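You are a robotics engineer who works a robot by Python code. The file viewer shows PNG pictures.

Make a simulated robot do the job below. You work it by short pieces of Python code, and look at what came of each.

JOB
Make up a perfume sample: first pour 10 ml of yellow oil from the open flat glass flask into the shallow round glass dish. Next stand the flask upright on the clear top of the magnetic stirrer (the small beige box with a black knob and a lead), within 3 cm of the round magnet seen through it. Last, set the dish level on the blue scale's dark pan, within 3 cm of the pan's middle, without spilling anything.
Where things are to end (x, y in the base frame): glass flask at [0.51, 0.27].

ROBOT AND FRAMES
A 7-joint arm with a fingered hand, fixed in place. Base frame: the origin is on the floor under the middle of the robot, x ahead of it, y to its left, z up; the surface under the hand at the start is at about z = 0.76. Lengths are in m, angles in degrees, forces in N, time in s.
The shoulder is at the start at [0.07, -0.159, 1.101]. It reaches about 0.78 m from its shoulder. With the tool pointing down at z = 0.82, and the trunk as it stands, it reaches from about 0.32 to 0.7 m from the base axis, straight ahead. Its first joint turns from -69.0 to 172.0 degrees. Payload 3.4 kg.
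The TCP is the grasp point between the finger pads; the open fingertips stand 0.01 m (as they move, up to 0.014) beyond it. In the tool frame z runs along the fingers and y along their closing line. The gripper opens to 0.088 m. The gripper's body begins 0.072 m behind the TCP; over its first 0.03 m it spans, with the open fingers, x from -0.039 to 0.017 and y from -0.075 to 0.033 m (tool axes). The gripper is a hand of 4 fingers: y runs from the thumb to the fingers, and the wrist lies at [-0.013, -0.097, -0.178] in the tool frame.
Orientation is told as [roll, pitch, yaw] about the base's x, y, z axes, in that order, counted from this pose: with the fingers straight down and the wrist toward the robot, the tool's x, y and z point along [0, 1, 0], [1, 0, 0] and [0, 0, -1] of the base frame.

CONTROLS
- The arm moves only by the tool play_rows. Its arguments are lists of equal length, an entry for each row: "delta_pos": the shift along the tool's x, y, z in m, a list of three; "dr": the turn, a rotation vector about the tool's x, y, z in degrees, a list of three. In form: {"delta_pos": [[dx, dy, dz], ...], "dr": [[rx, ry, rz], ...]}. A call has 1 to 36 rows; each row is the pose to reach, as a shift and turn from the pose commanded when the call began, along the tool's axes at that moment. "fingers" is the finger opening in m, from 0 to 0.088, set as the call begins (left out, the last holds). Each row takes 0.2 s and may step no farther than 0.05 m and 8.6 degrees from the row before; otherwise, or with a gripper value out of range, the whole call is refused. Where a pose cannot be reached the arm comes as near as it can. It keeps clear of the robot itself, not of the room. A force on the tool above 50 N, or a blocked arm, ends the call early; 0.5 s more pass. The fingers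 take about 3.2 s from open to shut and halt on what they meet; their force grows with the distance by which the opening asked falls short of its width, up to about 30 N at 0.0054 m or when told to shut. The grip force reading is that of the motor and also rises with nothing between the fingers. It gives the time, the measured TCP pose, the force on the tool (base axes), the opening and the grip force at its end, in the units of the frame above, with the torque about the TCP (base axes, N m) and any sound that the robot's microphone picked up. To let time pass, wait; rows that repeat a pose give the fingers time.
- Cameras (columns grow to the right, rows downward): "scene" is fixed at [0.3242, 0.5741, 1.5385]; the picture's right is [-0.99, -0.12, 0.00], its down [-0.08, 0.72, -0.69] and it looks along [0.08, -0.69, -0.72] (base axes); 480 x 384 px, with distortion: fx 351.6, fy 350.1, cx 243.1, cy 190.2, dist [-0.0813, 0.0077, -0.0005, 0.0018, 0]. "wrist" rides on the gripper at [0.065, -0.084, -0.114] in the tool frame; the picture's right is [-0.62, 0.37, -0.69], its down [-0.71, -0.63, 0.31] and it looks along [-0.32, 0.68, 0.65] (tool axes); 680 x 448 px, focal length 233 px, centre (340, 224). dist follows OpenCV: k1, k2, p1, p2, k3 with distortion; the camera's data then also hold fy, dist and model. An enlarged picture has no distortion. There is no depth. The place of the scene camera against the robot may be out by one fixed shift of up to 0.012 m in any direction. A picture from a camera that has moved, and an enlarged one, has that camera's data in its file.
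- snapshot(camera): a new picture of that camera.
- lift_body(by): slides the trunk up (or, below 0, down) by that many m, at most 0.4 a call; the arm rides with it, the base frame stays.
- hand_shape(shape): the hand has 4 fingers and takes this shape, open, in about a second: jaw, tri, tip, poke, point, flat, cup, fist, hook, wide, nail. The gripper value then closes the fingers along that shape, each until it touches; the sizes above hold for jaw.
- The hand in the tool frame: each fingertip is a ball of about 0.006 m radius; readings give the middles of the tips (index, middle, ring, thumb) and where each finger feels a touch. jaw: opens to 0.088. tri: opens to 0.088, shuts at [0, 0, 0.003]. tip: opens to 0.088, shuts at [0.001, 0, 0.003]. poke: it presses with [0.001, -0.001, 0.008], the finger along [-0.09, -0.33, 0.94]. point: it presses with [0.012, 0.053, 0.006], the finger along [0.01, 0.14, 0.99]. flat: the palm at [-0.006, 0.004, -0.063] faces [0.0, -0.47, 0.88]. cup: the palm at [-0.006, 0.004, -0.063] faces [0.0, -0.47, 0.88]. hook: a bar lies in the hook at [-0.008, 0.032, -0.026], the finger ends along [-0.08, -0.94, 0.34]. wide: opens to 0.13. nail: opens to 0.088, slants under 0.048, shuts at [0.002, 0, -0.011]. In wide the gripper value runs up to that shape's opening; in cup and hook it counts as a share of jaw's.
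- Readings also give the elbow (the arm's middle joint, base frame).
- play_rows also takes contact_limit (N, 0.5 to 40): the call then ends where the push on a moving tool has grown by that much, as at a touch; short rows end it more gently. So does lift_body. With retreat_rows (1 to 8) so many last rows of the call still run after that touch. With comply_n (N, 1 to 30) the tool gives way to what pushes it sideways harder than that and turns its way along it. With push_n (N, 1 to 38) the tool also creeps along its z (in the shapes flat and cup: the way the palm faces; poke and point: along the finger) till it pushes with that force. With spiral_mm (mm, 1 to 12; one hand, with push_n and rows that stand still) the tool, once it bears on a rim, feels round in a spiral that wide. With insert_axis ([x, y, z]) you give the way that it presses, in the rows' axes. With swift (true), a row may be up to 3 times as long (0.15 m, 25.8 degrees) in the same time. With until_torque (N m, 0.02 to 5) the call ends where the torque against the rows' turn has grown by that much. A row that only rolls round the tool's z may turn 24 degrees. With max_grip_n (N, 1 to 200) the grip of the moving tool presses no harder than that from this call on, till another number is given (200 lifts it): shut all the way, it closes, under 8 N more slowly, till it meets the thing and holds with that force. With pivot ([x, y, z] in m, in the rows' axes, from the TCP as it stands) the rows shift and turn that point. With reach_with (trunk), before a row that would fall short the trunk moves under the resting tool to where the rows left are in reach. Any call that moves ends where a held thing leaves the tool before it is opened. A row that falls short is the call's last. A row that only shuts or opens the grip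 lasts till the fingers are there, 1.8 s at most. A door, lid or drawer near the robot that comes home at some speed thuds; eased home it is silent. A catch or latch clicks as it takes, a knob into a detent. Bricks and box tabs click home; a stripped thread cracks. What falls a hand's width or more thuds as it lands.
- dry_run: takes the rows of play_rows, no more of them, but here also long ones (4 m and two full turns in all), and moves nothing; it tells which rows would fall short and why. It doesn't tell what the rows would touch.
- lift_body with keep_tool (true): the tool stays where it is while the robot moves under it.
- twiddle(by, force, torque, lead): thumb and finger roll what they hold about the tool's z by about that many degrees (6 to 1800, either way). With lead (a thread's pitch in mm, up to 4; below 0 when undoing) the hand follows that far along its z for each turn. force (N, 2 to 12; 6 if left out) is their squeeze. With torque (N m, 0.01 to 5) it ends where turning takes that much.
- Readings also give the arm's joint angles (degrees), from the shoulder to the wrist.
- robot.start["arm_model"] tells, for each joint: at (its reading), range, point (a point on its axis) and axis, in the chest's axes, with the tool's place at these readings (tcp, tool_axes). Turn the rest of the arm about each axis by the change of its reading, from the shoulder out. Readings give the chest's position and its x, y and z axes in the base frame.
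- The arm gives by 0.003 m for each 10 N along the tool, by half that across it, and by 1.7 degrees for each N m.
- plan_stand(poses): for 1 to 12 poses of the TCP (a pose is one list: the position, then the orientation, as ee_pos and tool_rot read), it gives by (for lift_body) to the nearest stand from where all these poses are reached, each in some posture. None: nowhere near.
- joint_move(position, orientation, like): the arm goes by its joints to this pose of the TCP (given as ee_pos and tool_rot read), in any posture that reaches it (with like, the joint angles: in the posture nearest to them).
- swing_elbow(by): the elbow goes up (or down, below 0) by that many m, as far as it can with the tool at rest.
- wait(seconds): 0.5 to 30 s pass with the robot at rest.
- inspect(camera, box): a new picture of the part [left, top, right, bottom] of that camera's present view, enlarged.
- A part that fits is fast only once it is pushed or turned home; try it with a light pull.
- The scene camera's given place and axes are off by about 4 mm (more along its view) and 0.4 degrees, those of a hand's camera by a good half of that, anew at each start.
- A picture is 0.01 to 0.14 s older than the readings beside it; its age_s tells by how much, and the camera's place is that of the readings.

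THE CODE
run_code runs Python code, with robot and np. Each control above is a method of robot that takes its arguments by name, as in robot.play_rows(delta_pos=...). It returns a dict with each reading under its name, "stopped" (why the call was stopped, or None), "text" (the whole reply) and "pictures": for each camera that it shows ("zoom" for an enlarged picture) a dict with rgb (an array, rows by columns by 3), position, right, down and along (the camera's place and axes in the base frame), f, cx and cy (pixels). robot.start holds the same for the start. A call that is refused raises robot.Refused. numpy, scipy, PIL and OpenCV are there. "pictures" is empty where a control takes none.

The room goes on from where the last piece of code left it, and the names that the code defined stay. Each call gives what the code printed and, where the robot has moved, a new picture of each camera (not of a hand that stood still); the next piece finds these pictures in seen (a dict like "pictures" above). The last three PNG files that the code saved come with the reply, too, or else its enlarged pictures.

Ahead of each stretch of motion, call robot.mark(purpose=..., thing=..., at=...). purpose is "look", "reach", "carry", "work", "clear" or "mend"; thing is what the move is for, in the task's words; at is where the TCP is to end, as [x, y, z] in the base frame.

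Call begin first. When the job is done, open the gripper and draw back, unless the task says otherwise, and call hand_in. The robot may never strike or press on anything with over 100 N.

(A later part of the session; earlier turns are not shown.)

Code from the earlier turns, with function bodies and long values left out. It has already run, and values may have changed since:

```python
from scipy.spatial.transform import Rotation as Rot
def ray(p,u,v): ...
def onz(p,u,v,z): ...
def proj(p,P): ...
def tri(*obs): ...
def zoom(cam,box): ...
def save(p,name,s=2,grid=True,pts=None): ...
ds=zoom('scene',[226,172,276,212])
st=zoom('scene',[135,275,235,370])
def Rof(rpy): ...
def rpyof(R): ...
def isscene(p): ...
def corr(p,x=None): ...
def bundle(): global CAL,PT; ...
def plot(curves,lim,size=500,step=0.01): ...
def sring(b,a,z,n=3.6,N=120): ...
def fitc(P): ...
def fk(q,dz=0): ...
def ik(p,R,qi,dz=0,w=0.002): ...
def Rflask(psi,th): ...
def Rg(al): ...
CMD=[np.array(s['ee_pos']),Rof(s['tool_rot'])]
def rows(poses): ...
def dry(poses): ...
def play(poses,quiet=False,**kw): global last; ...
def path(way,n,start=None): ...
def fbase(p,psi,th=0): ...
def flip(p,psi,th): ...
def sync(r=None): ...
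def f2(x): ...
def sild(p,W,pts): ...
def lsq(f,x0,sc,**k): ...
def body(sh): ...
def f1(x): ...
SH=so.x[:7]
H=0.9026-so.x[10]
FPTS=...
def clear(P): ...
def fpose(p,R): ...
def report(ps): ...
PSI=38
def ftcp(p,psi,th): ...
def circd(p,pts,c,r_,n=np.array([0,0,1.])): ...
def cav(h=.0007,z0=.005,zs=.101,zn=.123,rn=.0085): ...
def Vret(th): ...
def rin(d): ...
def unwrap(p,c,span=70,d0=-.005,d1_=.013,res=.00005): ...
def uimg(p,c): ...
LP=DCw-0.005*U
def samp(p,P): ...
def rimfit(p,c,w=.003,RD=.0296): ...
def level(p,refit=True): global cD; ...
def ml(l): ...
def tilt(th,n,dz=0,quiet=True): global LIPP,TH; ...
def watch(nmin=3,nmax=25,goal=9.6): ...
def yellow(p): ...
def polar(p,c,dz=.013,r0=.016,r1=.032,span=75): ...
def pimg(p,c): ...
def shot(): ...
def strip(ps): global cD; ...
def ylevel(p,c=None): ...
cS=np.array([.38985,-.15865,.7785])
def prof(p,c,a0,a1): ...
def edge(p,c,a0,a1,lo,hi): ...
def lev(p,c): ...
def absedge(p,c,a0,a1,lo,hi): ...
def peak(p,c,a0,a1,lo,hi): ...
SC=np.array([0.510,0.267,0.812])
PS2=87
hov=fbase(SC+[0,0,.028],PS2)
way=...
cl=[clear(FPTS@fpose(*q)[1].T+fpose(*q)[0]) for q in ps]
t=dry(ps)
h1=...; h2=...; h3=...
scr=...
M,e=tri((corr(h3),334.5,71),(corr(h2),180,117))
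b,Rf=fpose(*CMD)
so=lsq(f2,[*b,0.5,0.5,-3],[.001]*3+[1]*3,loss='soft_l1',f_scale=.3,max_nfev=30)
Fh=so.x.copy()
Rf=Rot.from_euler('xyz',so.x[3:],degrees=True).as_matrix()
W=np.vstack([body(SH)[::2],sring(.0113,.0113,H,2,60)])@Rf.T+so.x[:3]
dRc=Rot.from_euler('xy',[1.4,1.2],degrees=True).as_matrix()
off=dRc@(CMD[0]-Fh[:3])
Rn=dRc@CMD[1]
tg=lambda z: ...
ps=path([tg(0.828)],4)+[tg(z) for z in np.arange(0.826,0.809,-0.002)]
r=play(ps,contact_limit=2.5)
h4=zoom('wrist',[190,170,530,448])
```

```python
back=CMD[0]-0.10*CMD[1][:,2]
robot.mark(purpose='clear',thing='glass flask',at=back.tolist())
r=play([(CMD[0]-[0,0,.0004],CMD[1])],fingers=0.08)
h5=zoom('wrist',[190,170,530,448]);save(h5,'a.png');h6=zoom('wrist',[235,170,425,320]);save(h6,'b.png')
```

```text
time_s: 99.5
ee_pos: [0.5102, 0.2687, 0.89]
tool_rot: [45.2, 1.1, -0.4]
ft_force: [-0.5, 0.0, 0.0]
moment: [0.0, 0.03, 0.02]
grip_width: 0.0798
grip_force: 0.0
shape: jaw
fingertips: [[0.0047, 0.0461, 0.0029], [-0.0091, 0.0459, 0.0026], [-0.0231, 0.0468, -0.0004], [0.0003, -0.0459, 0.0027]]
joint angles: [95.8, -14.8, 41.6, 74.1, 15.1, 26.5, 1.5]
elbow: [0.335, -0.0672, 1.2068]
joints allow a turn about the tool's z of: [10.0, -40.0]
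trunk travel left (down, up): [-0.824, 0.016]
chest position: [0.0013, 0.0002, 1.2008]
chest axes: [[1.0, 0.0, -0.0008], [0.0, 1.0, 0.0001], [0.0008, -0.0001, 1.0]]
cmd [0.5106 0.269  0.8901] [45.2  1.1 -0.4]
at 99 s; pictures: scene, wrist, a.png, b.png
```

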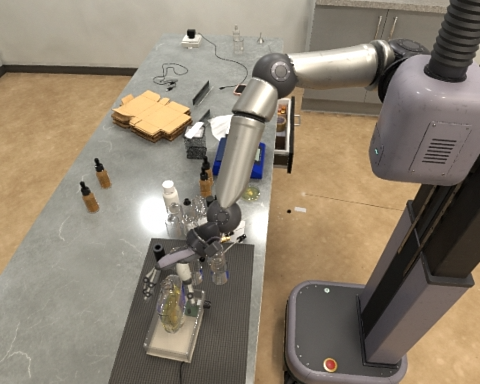

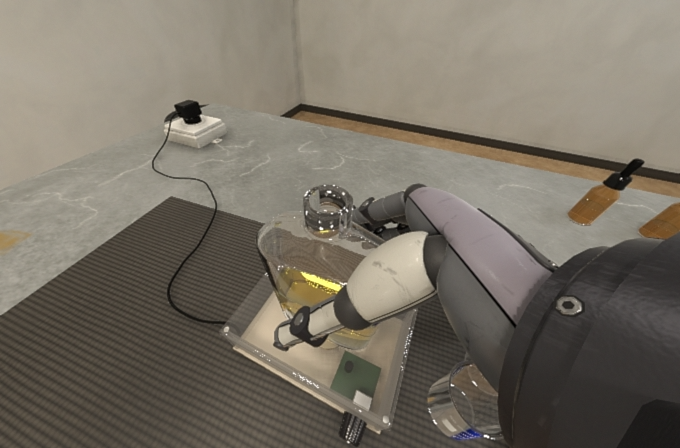

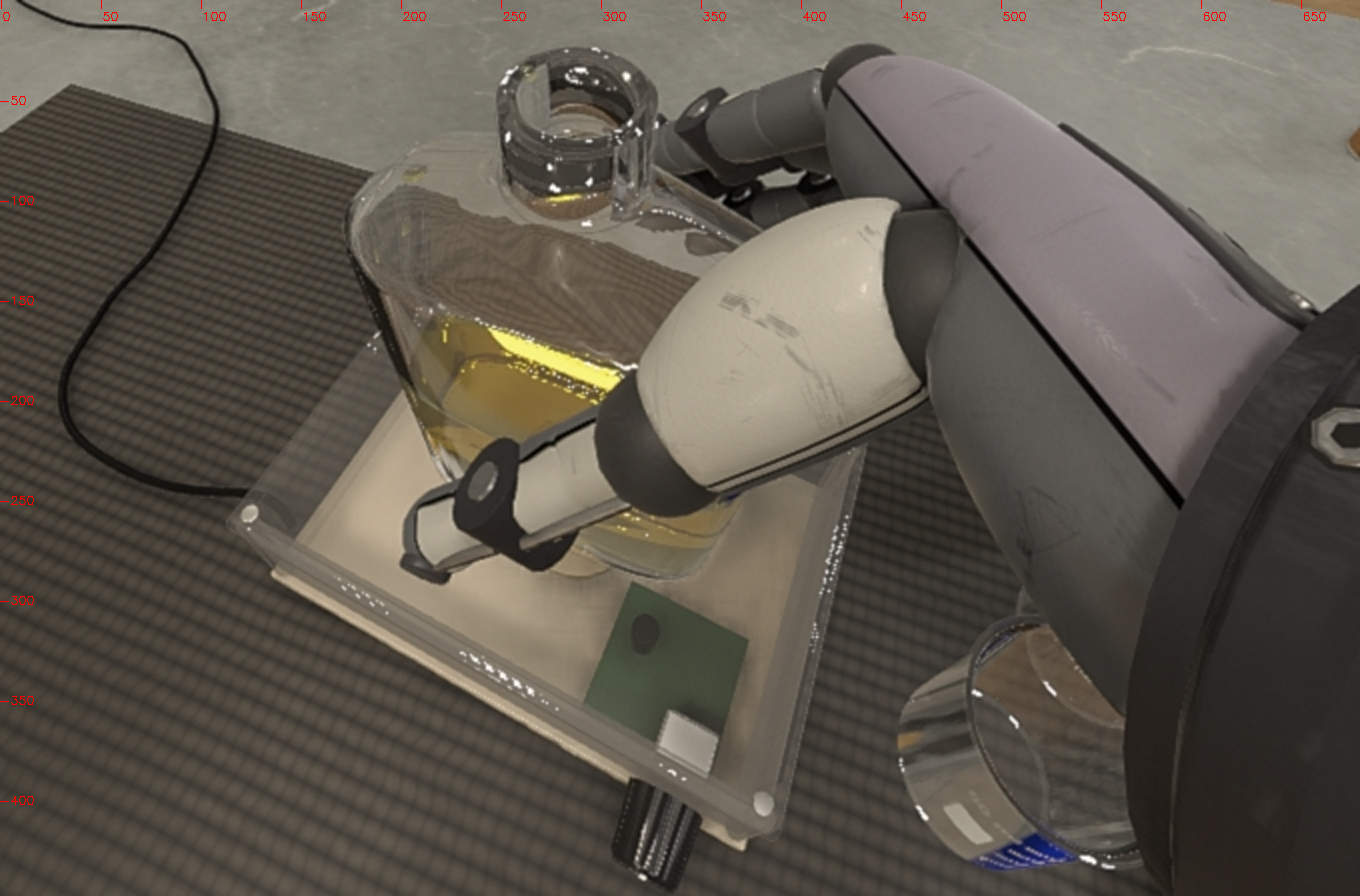

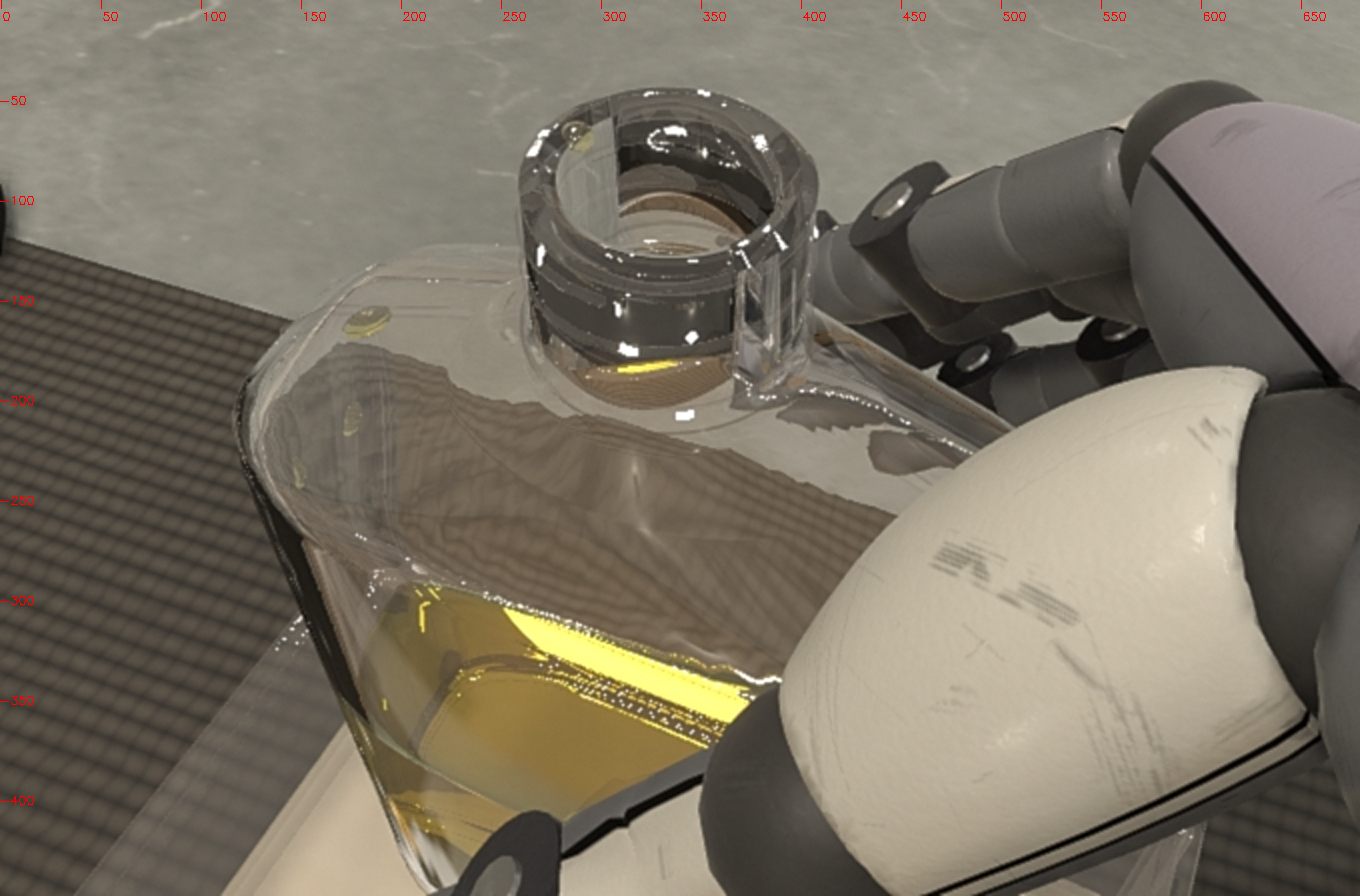

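```python
h7=zoom('wrist',[235,170,425,320]);save(h7,'a.png');h8=zoom('scene',[120,235,250,370]);save(h8,'b.png')
sync()
YD=-10;RD_=Rof([0,0,YD]);DP=np.array([0.392,-0.157,0.7745])
back=(CMD[0]-0.10*CMD[1][:,2],CMD[1])
way=[(CMD[0]-0.06*CMD[1][:,2],CMD[1]),(np.array([.505,.16,.965]),Rof([42,1,-1])),(np.array([.455,0.0,.935]),Rof([22,0,-5])),(np.array([.402,-.13,.875]),Rof([4,0,-9])),(DP+[0,0,.055],RD_)]
ps=path(way,24);print(dry(ps+[(DP,RD_),(DP+[0,0,.07],RD_),(np.array([.467,-.31,.845]),Rof([0,0,-30])),(np.array([.467,-.31,.82]),Rof([0,0,-30]))]))
```

```text
max step 0.031 m 4.1 deg
every row is in reach
fingertips at the last pose, as now bent (base frame): [[0.507, -0.328, 0.818], [0.5, -0.34, 0.818], [0.494, -0.353, 0.821], [0.425, -0.286, 0.819]]
at 99 s; pictures: scene, wrist, a.png, b.png
```

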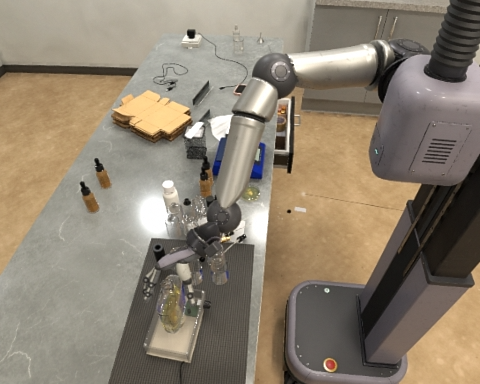

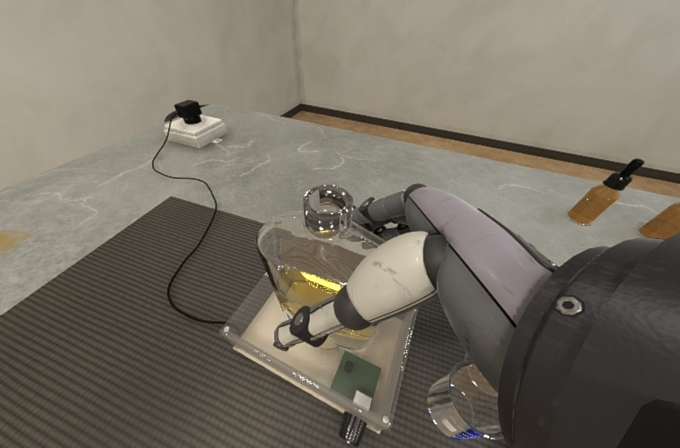

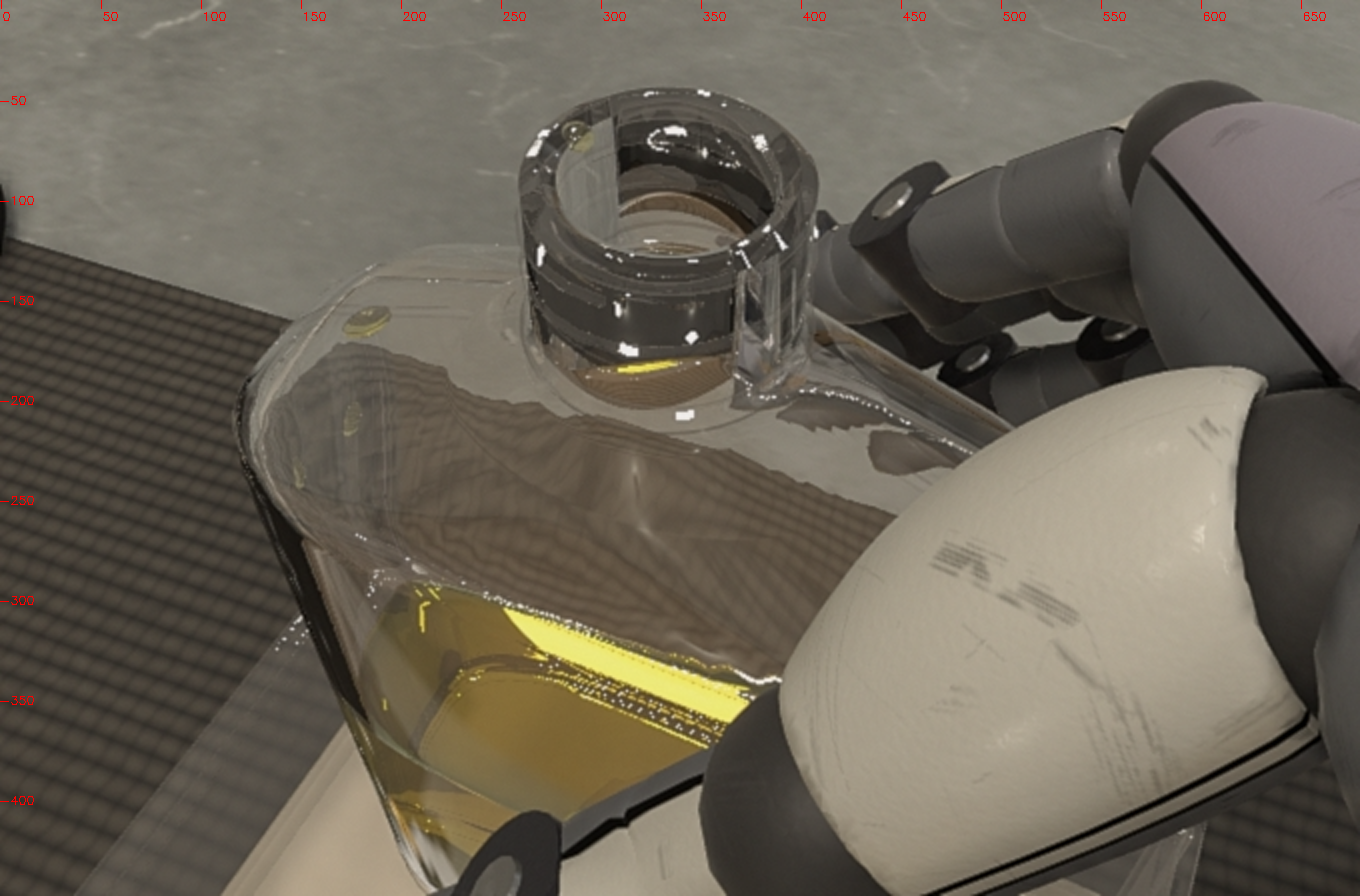

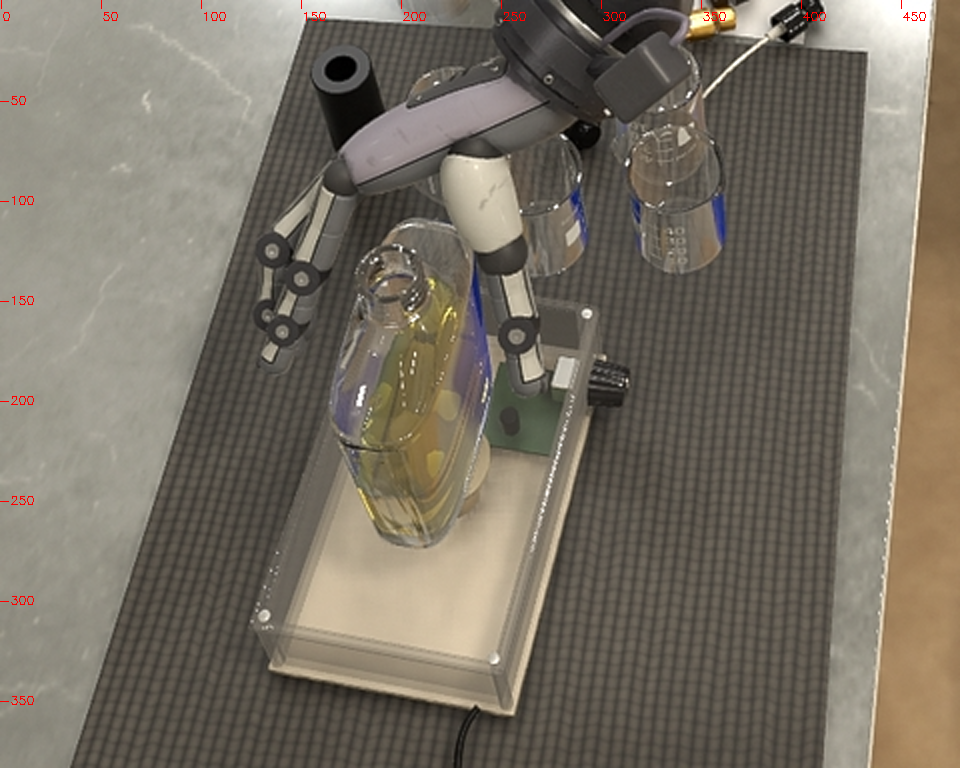

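```python
bk=(CMD[0]-0.095*CMD[1][:,2]+[-.005,0,0],CMD[1])
robot.mark(purpose='clear',thing='glass flask',at=bk[0].tolist())
r=play(path([bk],7),quiet=True);print(r['stopped'],r['ft_force'])
k1=zoom('wrist',[160,215,360,347])
robot.mark(purpose='reach',thing='glass dish',at=DP.tolist())
way=[(np.array([.49,.12,.962]),Rof([37,1,-2])),(np.array([.45,-0.01,.935]),Rof([20,0,-5])),(np.array([.402,-.13,.875]),Rof([4,0,-9])),(DP+[0,0,.05],RD_)]
r=play(path(way,18),fingers=0.088)
k2=zoom('scene',[120,235,250,370]);save(k1,'a.png');save(k2,'b.png')
```

```text
max step 0.019 m 0.0 deg
None [-0.7, 0.5, 0.0]
max step 0.035 m 4.2 deg
time_s: 106.0
ee_pos: [0.3893, -0.1558, 0.8253]
tool_rot: [0.0, 0.0, -10.0]
ft_force: [-0.4, 0.5, 0.7]
moment: [0.02, -0.01, -0.03]
grip_width: 0.0819
grip_force: 0.0
shape: jaw
fingertips: [[0.0045, 0.048, 0.0027], [-0.009, 0.0498, 0.003], [-0.0231, 0.0508, -0.0003], [-0.0001, -0.0499, 0.0004]]
joint angles: [114.5, 7.8, 5.1, 129.2, 11.7, 52.7, -7.9]
elbow: [0.3348, -0.192, 1.2914]
joints allow a turn about the tool's z of: [330.0, -210.0]
trunk travel left (down, up): [-0.824, 0.016]
chest position: [0.0018, -0.001, 1.202]
chest axes: [[1.0, 0.0, -0.0006], [0.0, 1.0, 0.001], [0.0006, -0.001, 1.0]]
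cmd [ 0.392  -0.157   0.8245] [  0.   0. -10.]
at 107 s; pictures: scene, wrist, a.png, b.png
```

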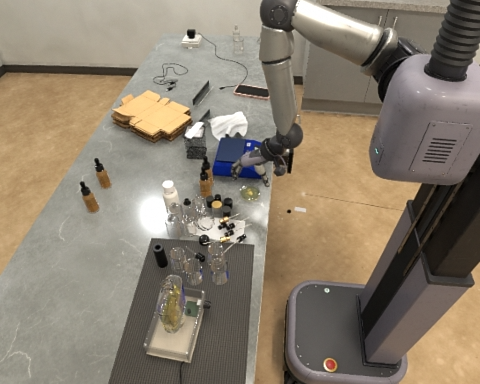

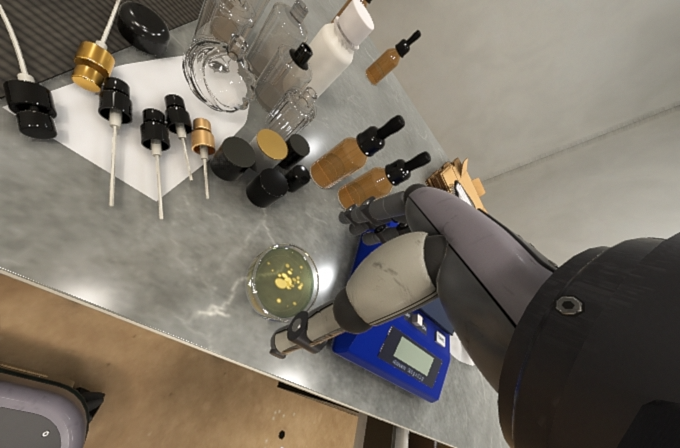

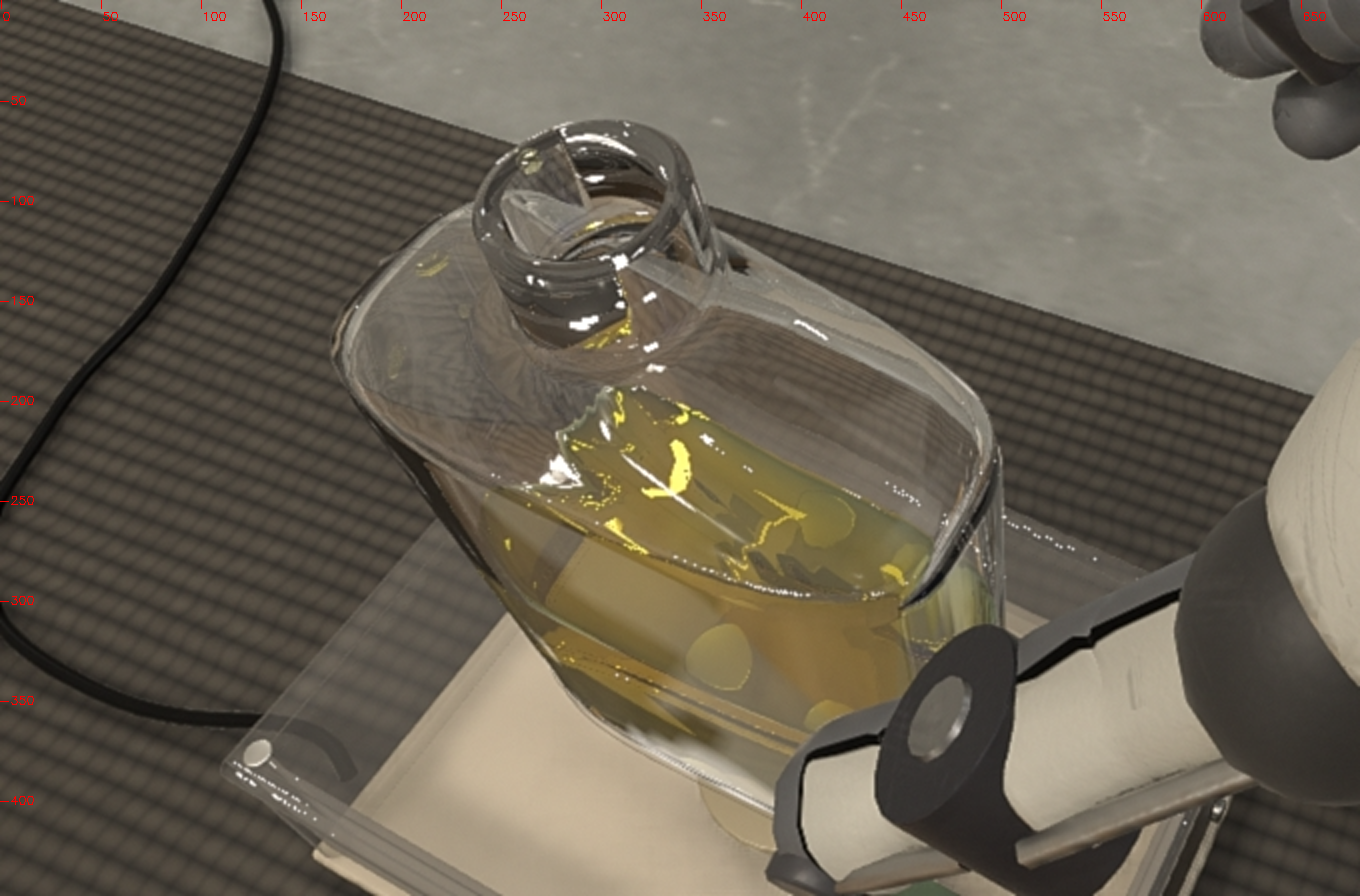

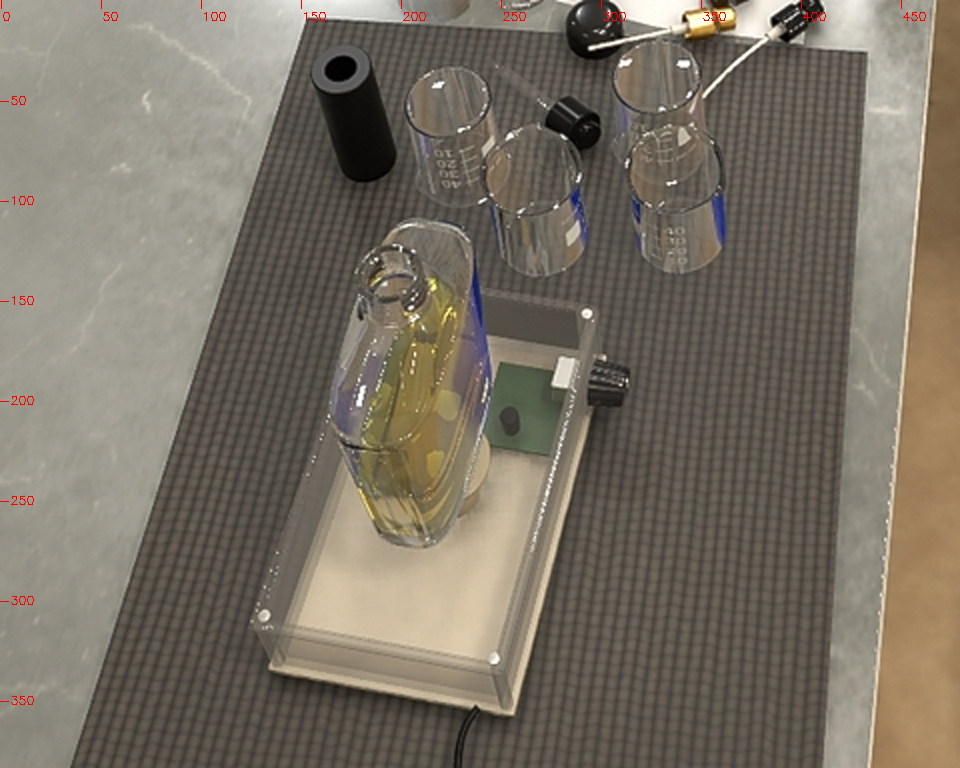

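```python
print('flask mouth',tri((corr(k1),291,96),(corr(k2),193,137)))
last=robot.hand_shape(shape='tri');print(last['text']);sync()
m1=zoom('wrist',[205,225,375,337]);cG,e=rimfit(m1,DP);cG,e=rimfit(m1,cG);print(cG,e)
save(corr(m1),'a.png',pts=sring(.0307,.0307,0,2,60)+cG)
m2=zoom('scene',[215,150,295,214]);tp=CMD[0]+np.array(last['fingertips'])@CMD[1].T;save(corr(m2),'b.png',pts=np.vstack([tp,sring(.0307,.0307,0,2,60)+cG]));print(proj(corr(m2),tp))
```

```text
flask mouth (array([0.5044, 0.2662, 0.9553]), [0.0003, 0.0003])
time_s: 109.7
ee_pos: [0.3894, -0.1558, 0.8253]
tool_rot: [0.0, 0.0, -10.0]
ft_force: [-0.3, -0.2, -0.3]
moment: [0.01, 0.0, 0.03]
grip_width: 0.0823
grip_force: 0.1
shape: tri
fingertips: [[0.0069, 0.0492, 0.0018], [-0.0079, 0.0499, 0.0028], [-0.0212, -0.0068, -0.0434], [-0.0001, -0.0499, 0.0004]]
joint angles: [114.5, 7.7, 5.1, 129.2, 11.8, 52.7, -8.0]
elbow: [0.3348, -0.192, 1.2914]
trunk travel left (down, up): [-0.824, 0.016]
chest position: [0.0018, -0.0009, 1.202]
chest axes: [[1.0, 0.0, -0.0006], [0.0, 1.0, 0.0009], [0.0006, -0.0009, 1.0]]
[ 0.3917 -0.1578  0.7724] 0.1861763049334354
[[111.1253 180.7329]
 [118.9147 161.8814]
 [237.9373  96.8336]
 [310.7859 209.2125]]
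at 110 s; pictures: scene, wrist, a.png, b.png
```

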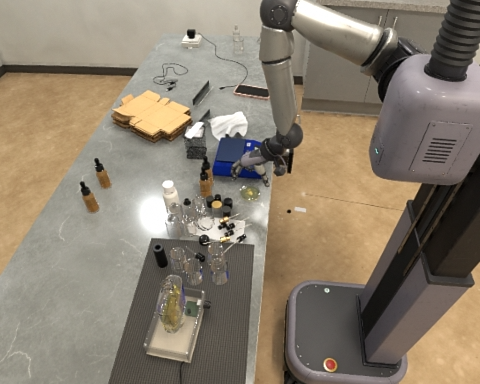

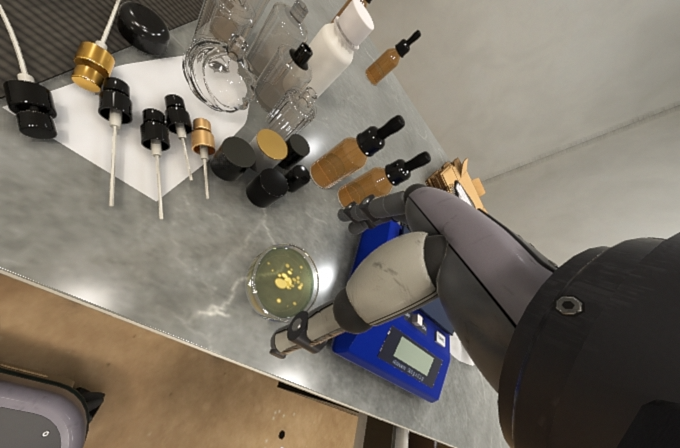

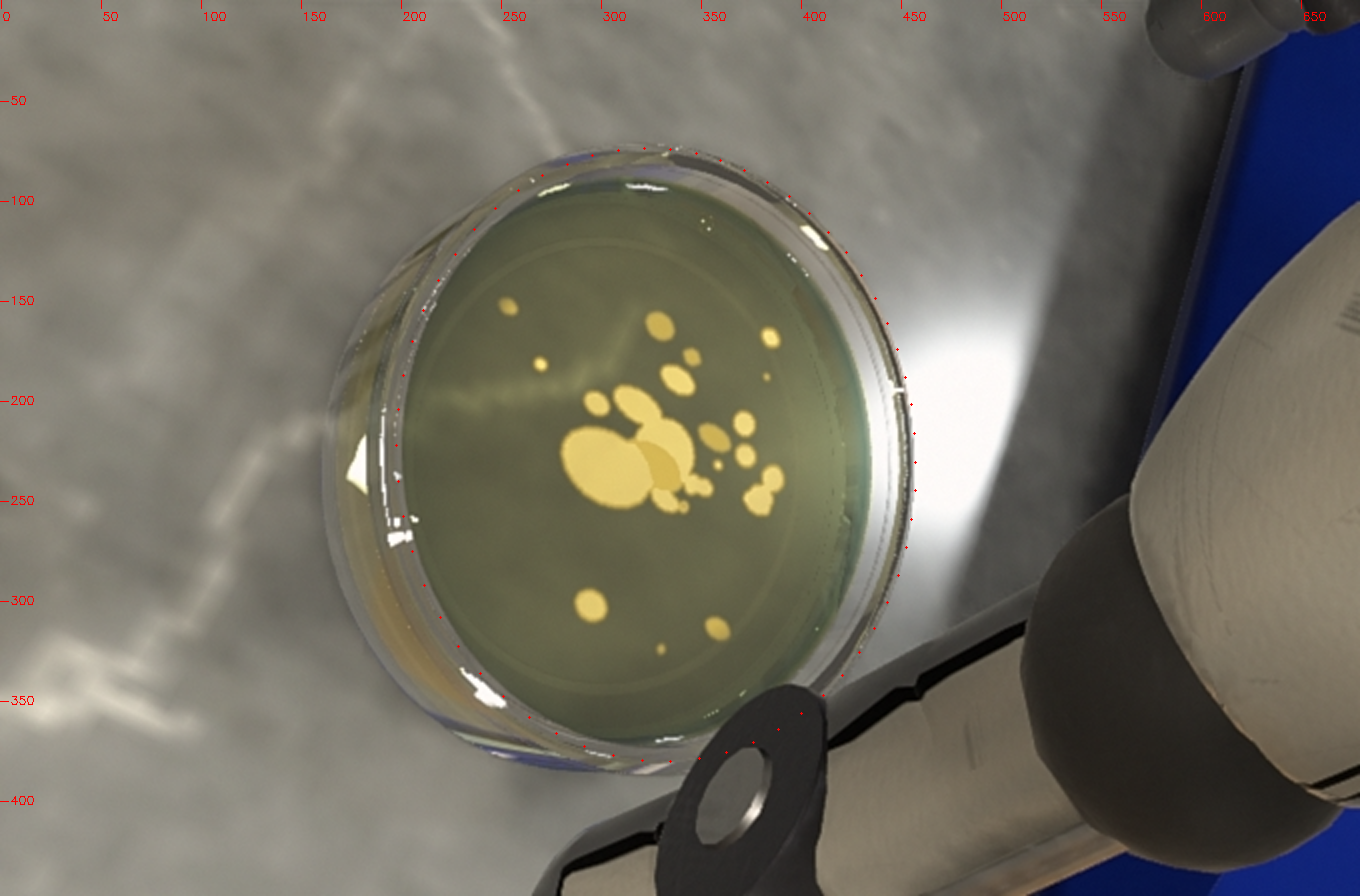

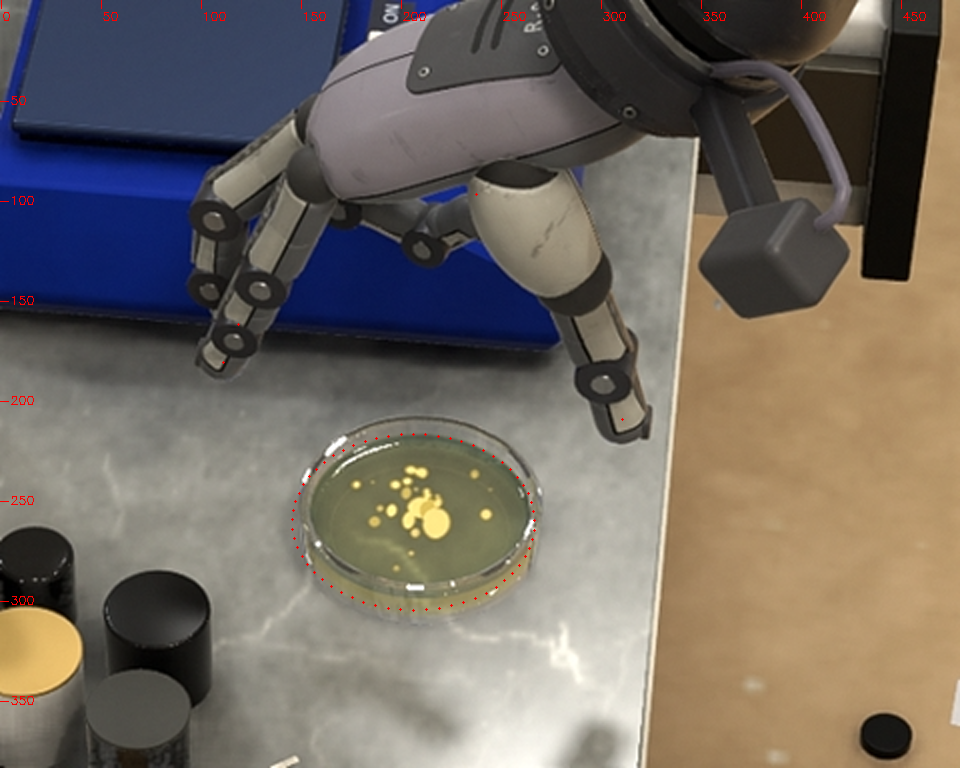

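```python
rimm=[(650,143),(720,156),(790,194),(850,255),(893,335),(912,420),(913,510),(897,585),(862,650),(660,771),(580,752),(500,697),(430,610),(392,510),(388,420),(415,320),(480,220),(560,165)]
so=lsq(lambda x:circd(m1,rimm[:10],x,.0307),cG,[.001]*3);print(so.x,so.fun.round(1))
print(tri((corr(m1),*proj(corr(m1),so.x)[0]),(corr(ds),*proj(corr(ds),cS)[0])))
DG=np.array([0.3900,-0.157,0.7715])
robot.mark(purpose='reach',thing='glass dish',at=DG.tolist())
ps=path([(DG+[0,0,.028],RD_),(DG+[0,0,.0075],RD_)],7)+[(DG+[0,0,z],RD_) for z in(.006,.0045,.003,.0015,0)]
r=play(ps,contact_limit=2.0,fingers=0.078)
m3=zoom('wrist',[235,190,435,370]);m4=zoom('scene',[220,165,284,216]);save(m3,'a.png');save(m4,'b.png')
```

```text
[ 0.3897 -0.1554  0.7761] [-0.1 -0.   0.   0.1  0.1 -0.2 -0.   0.2 -0.2  0.1]
(array([ 0.3884, -0.1537,  0.782 ]), [0.0015, 0.0015])
max step 0.009 m 0.0 deg
time_s: 113.2
ee_pos: [0.3897, -0.1582, 0.7721]
tool_rot: [0.0, 0.0, -10.0]
ft_force: [-0.1, -0.7, -0.1]
moment: [0.01, 0.01, 0.04]
grip_width: 0.0786
grip_force: 0.1
shape: tri
fingertips: [[0.0073, 0.0409, 0.0051], [-0.0067, 0.0452, 0.0035], [-0.0213, -0.0061, -0.0468], [-0.0002, -0.0447, 0.0019]]
joint angles: [103.2, 7.5, 5.5, 120.2, 9.9, 54.9, -6.8]
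elbow: [0.349, -0.1945, 1.2367]
joints allow a turn about the tool's z of: [330.0, -210.0]
trunk travel left (down, up): [-0.824, 0.016]
chest position: [0.0019, -0.0009, 1.202]
chest axes: [[1.0, 0.0, -0.0006], [0.0, 1.0, 0.0009], [0.0006, -0.0009, 1.0]]
cmd [ 0.39   -0.157   0.7715] [  0.   0. -10.]
at 113 s; pictures: scene, wrist, a.png, b.png
```

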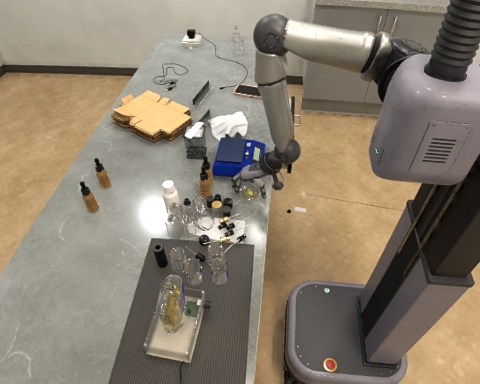

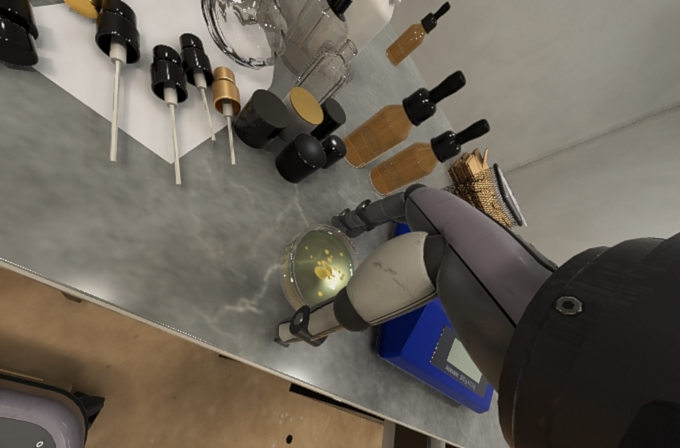

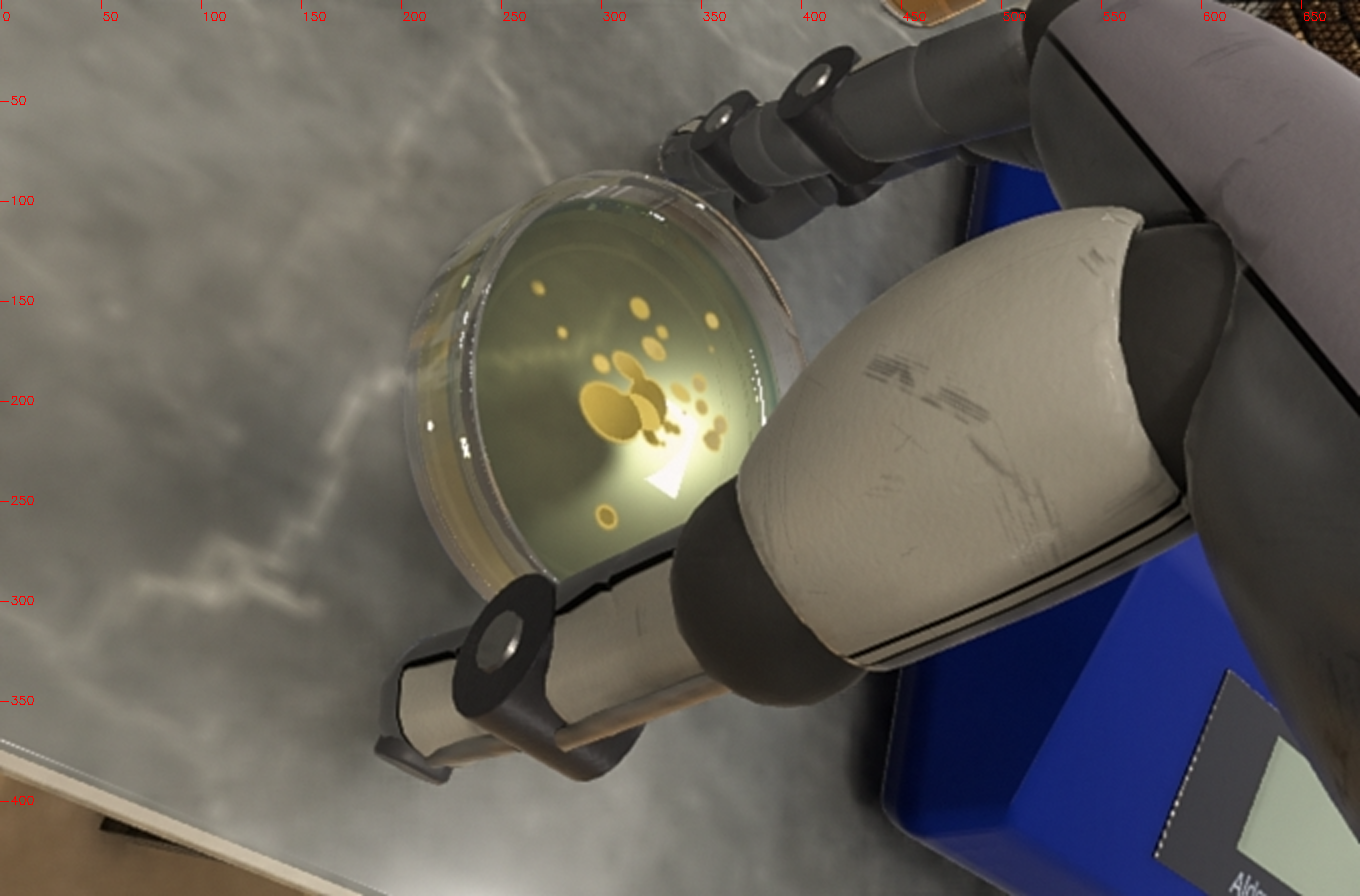

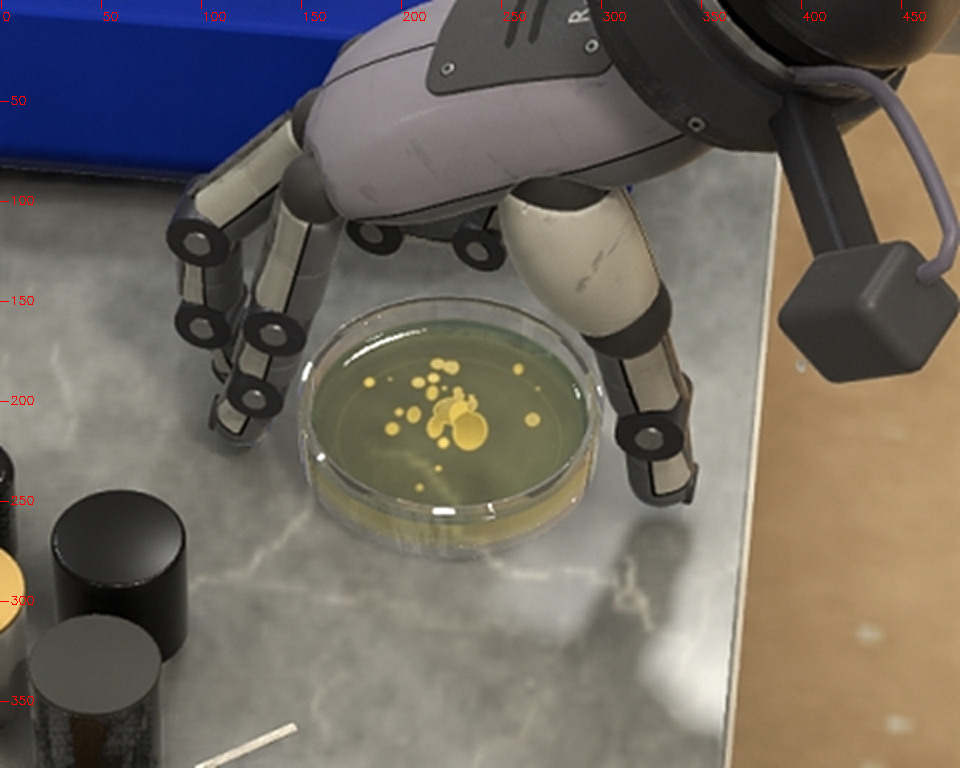

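```python
P,R=np.array(last['ee_pos']),Rof(last['tool_rot']);tp=P+np.array(last['fingertips'])@R.T
print(proj(corr(m3),tp),proj(corr(m4),tp))
rim3=[(620,169),(670,180),(720,210),(770,272),(800,345),(560,180),(500,235),(465,320),(457,400),(470,480),(510,560)]
so=lsq(lambda x:circd(m3,rim3,x,.0307),cG,[.001]*3);print(so.x,so.fun.round(1),R.T@(so.x-P))
X,e=tri((corr(m3),*proj(corr(m3),so.x)[0]),(corr(m4),225.3,202.5));print(X,e,R.T@(X-P))
save(corr(m3),'a.png',pts=np.vstack([tp,sring(.0307,.0307,0,2,60)+X]));save(corr(m4),'b.png',pts=np.vstack([tp,sring(.0307,.0307,0,2,60)+X]))
```

```text
[[347.7441  91.8447]
 [382.4975 112.5245]
 [512.327  251.3684]
 [231.1557 364.3585]] [[123.0317 214.0299]
 [123.1511 185.3906]
 [255.5414  97.6301]
 [332.4353 239.1128]]
[ 0.3891 -0.1564  0.7781] [ 0.   0.2  0.5  0.1 -0.6 -0.  -0.4 -0.4  0.   0.3  0.1] [ 0.0017 -0.0009 -0.006 ]
[ 0.3893 -0.1569  0.7787] [0.0008, 0.0008] [ 0.0012 -0.0006 -0.0066]
at 113 s; pictures: a.png, b.png
```

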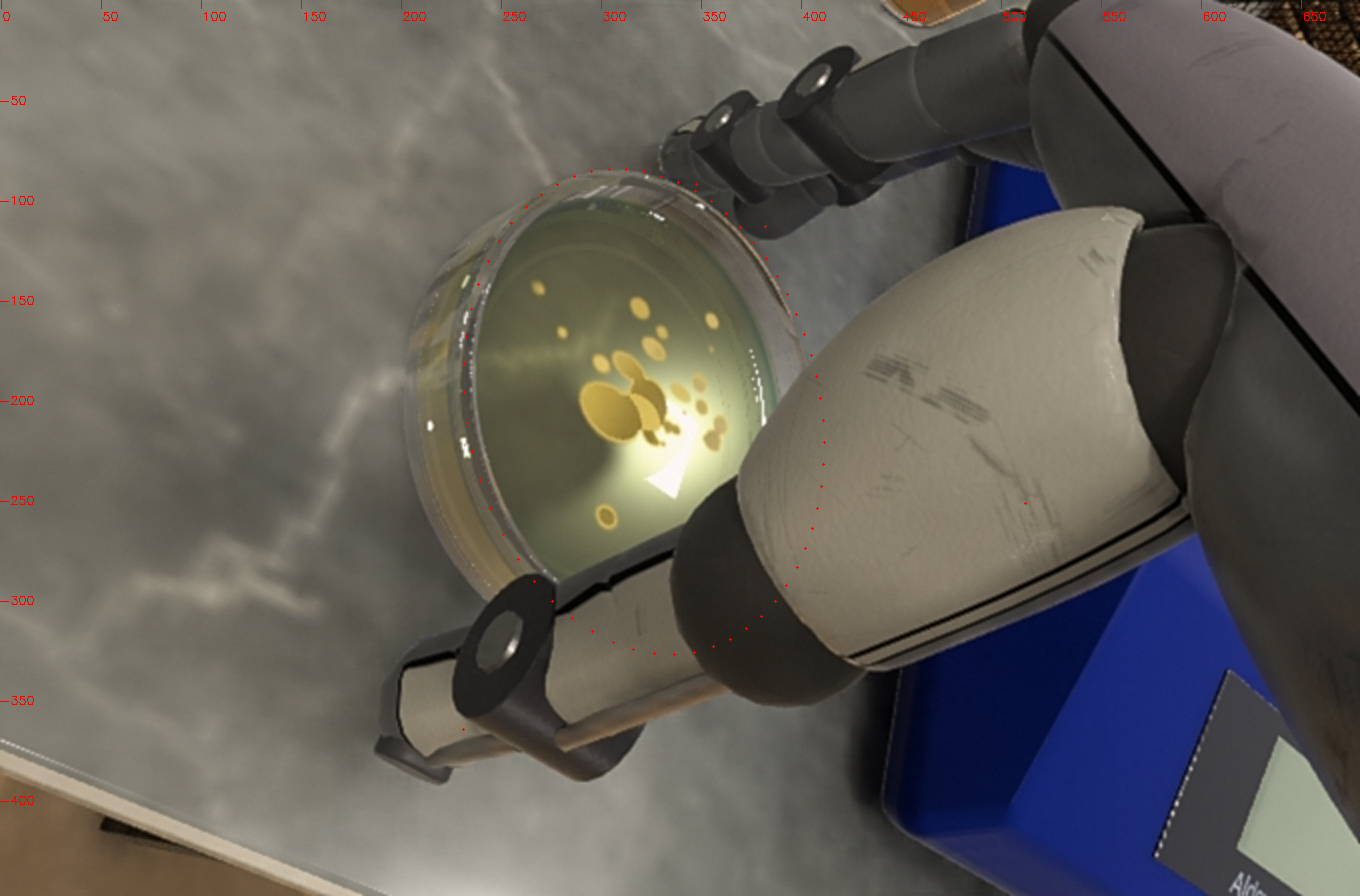

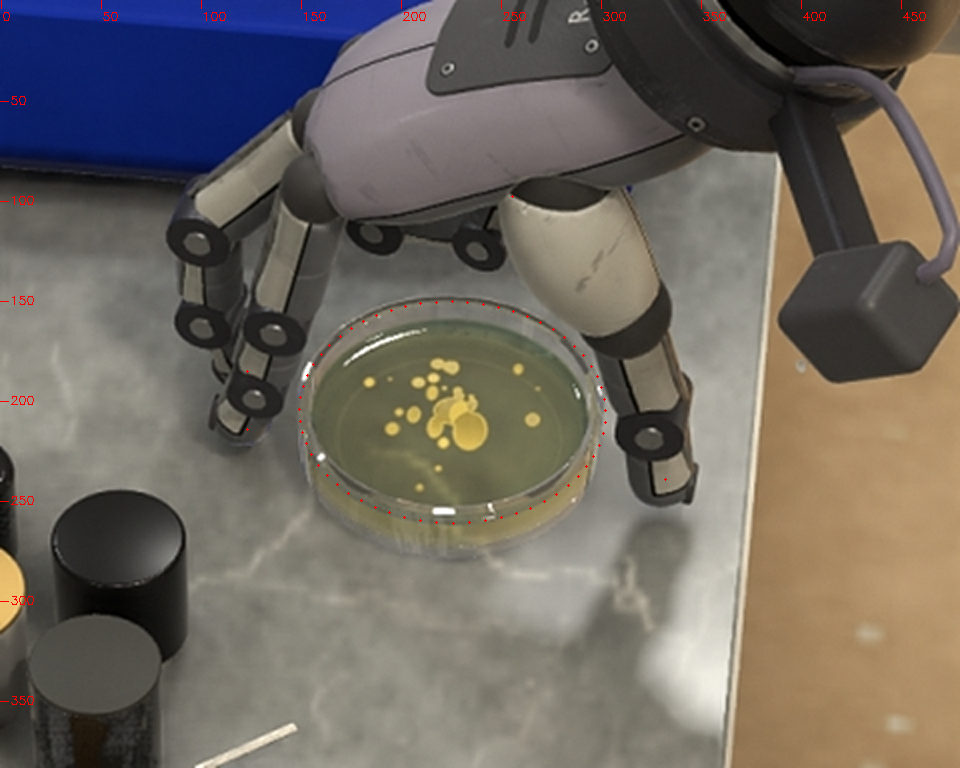

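```python
r=play([tuple(CMD)]*2,fingers=0.0,max_grip_n=6)
m5=zoom('wrist',[235,190,435,370]);m6=zoom('scene',[220,165,284,216]);save(m5,'a.png');save(m6,'b.png')
```

```text
time_s: 115.0
ee_pos: [0.3901, -0.1582, 0.7729]
tool_rot: [0.0, 0.0, -10.0]
ft_force: [0.2, -0.1, -0.4]
mean force: [-0.11, -0.04, -0.05]
moment: [0.0, 0.0, 0.01]
grip_width: 0.0622
grip_force: 6.1
shape: tri
fingertips: [[0.0069, 0.0415, 0.0049], [-0.008, 0.036, 0.0027], [-0.0214, -0.0056, -0.0508], [0.0, -0.0329, 0.003]]
touch: [-, [-0.0056, 0.0316, 0.0025], -, [-0.0011, -0.0279, 0.0019]]
joint angles: [103.0, 7.6, 5.4, 120.0, 9.7, 54.8, -6.8]
elbow: [0.349, -0.1945, 1.2367]
joints allow a turn about the tool's z of: [330.0, -210.0]
trunk travel left (down, up): [-0.824, 0.016]
chest position: [0.0019, -0.0009, 1.202]
chest axes: [[1.0, 0.0, -0.0007], [0.0, 1.0, 0.0009], [0.0007, -0.0009, 1.0]]
cmd [ 0.39   -0.157   0.7715] [  0.   0. -10.]
at 115 s; pictures: scene, wrist, a.png, b.png
```

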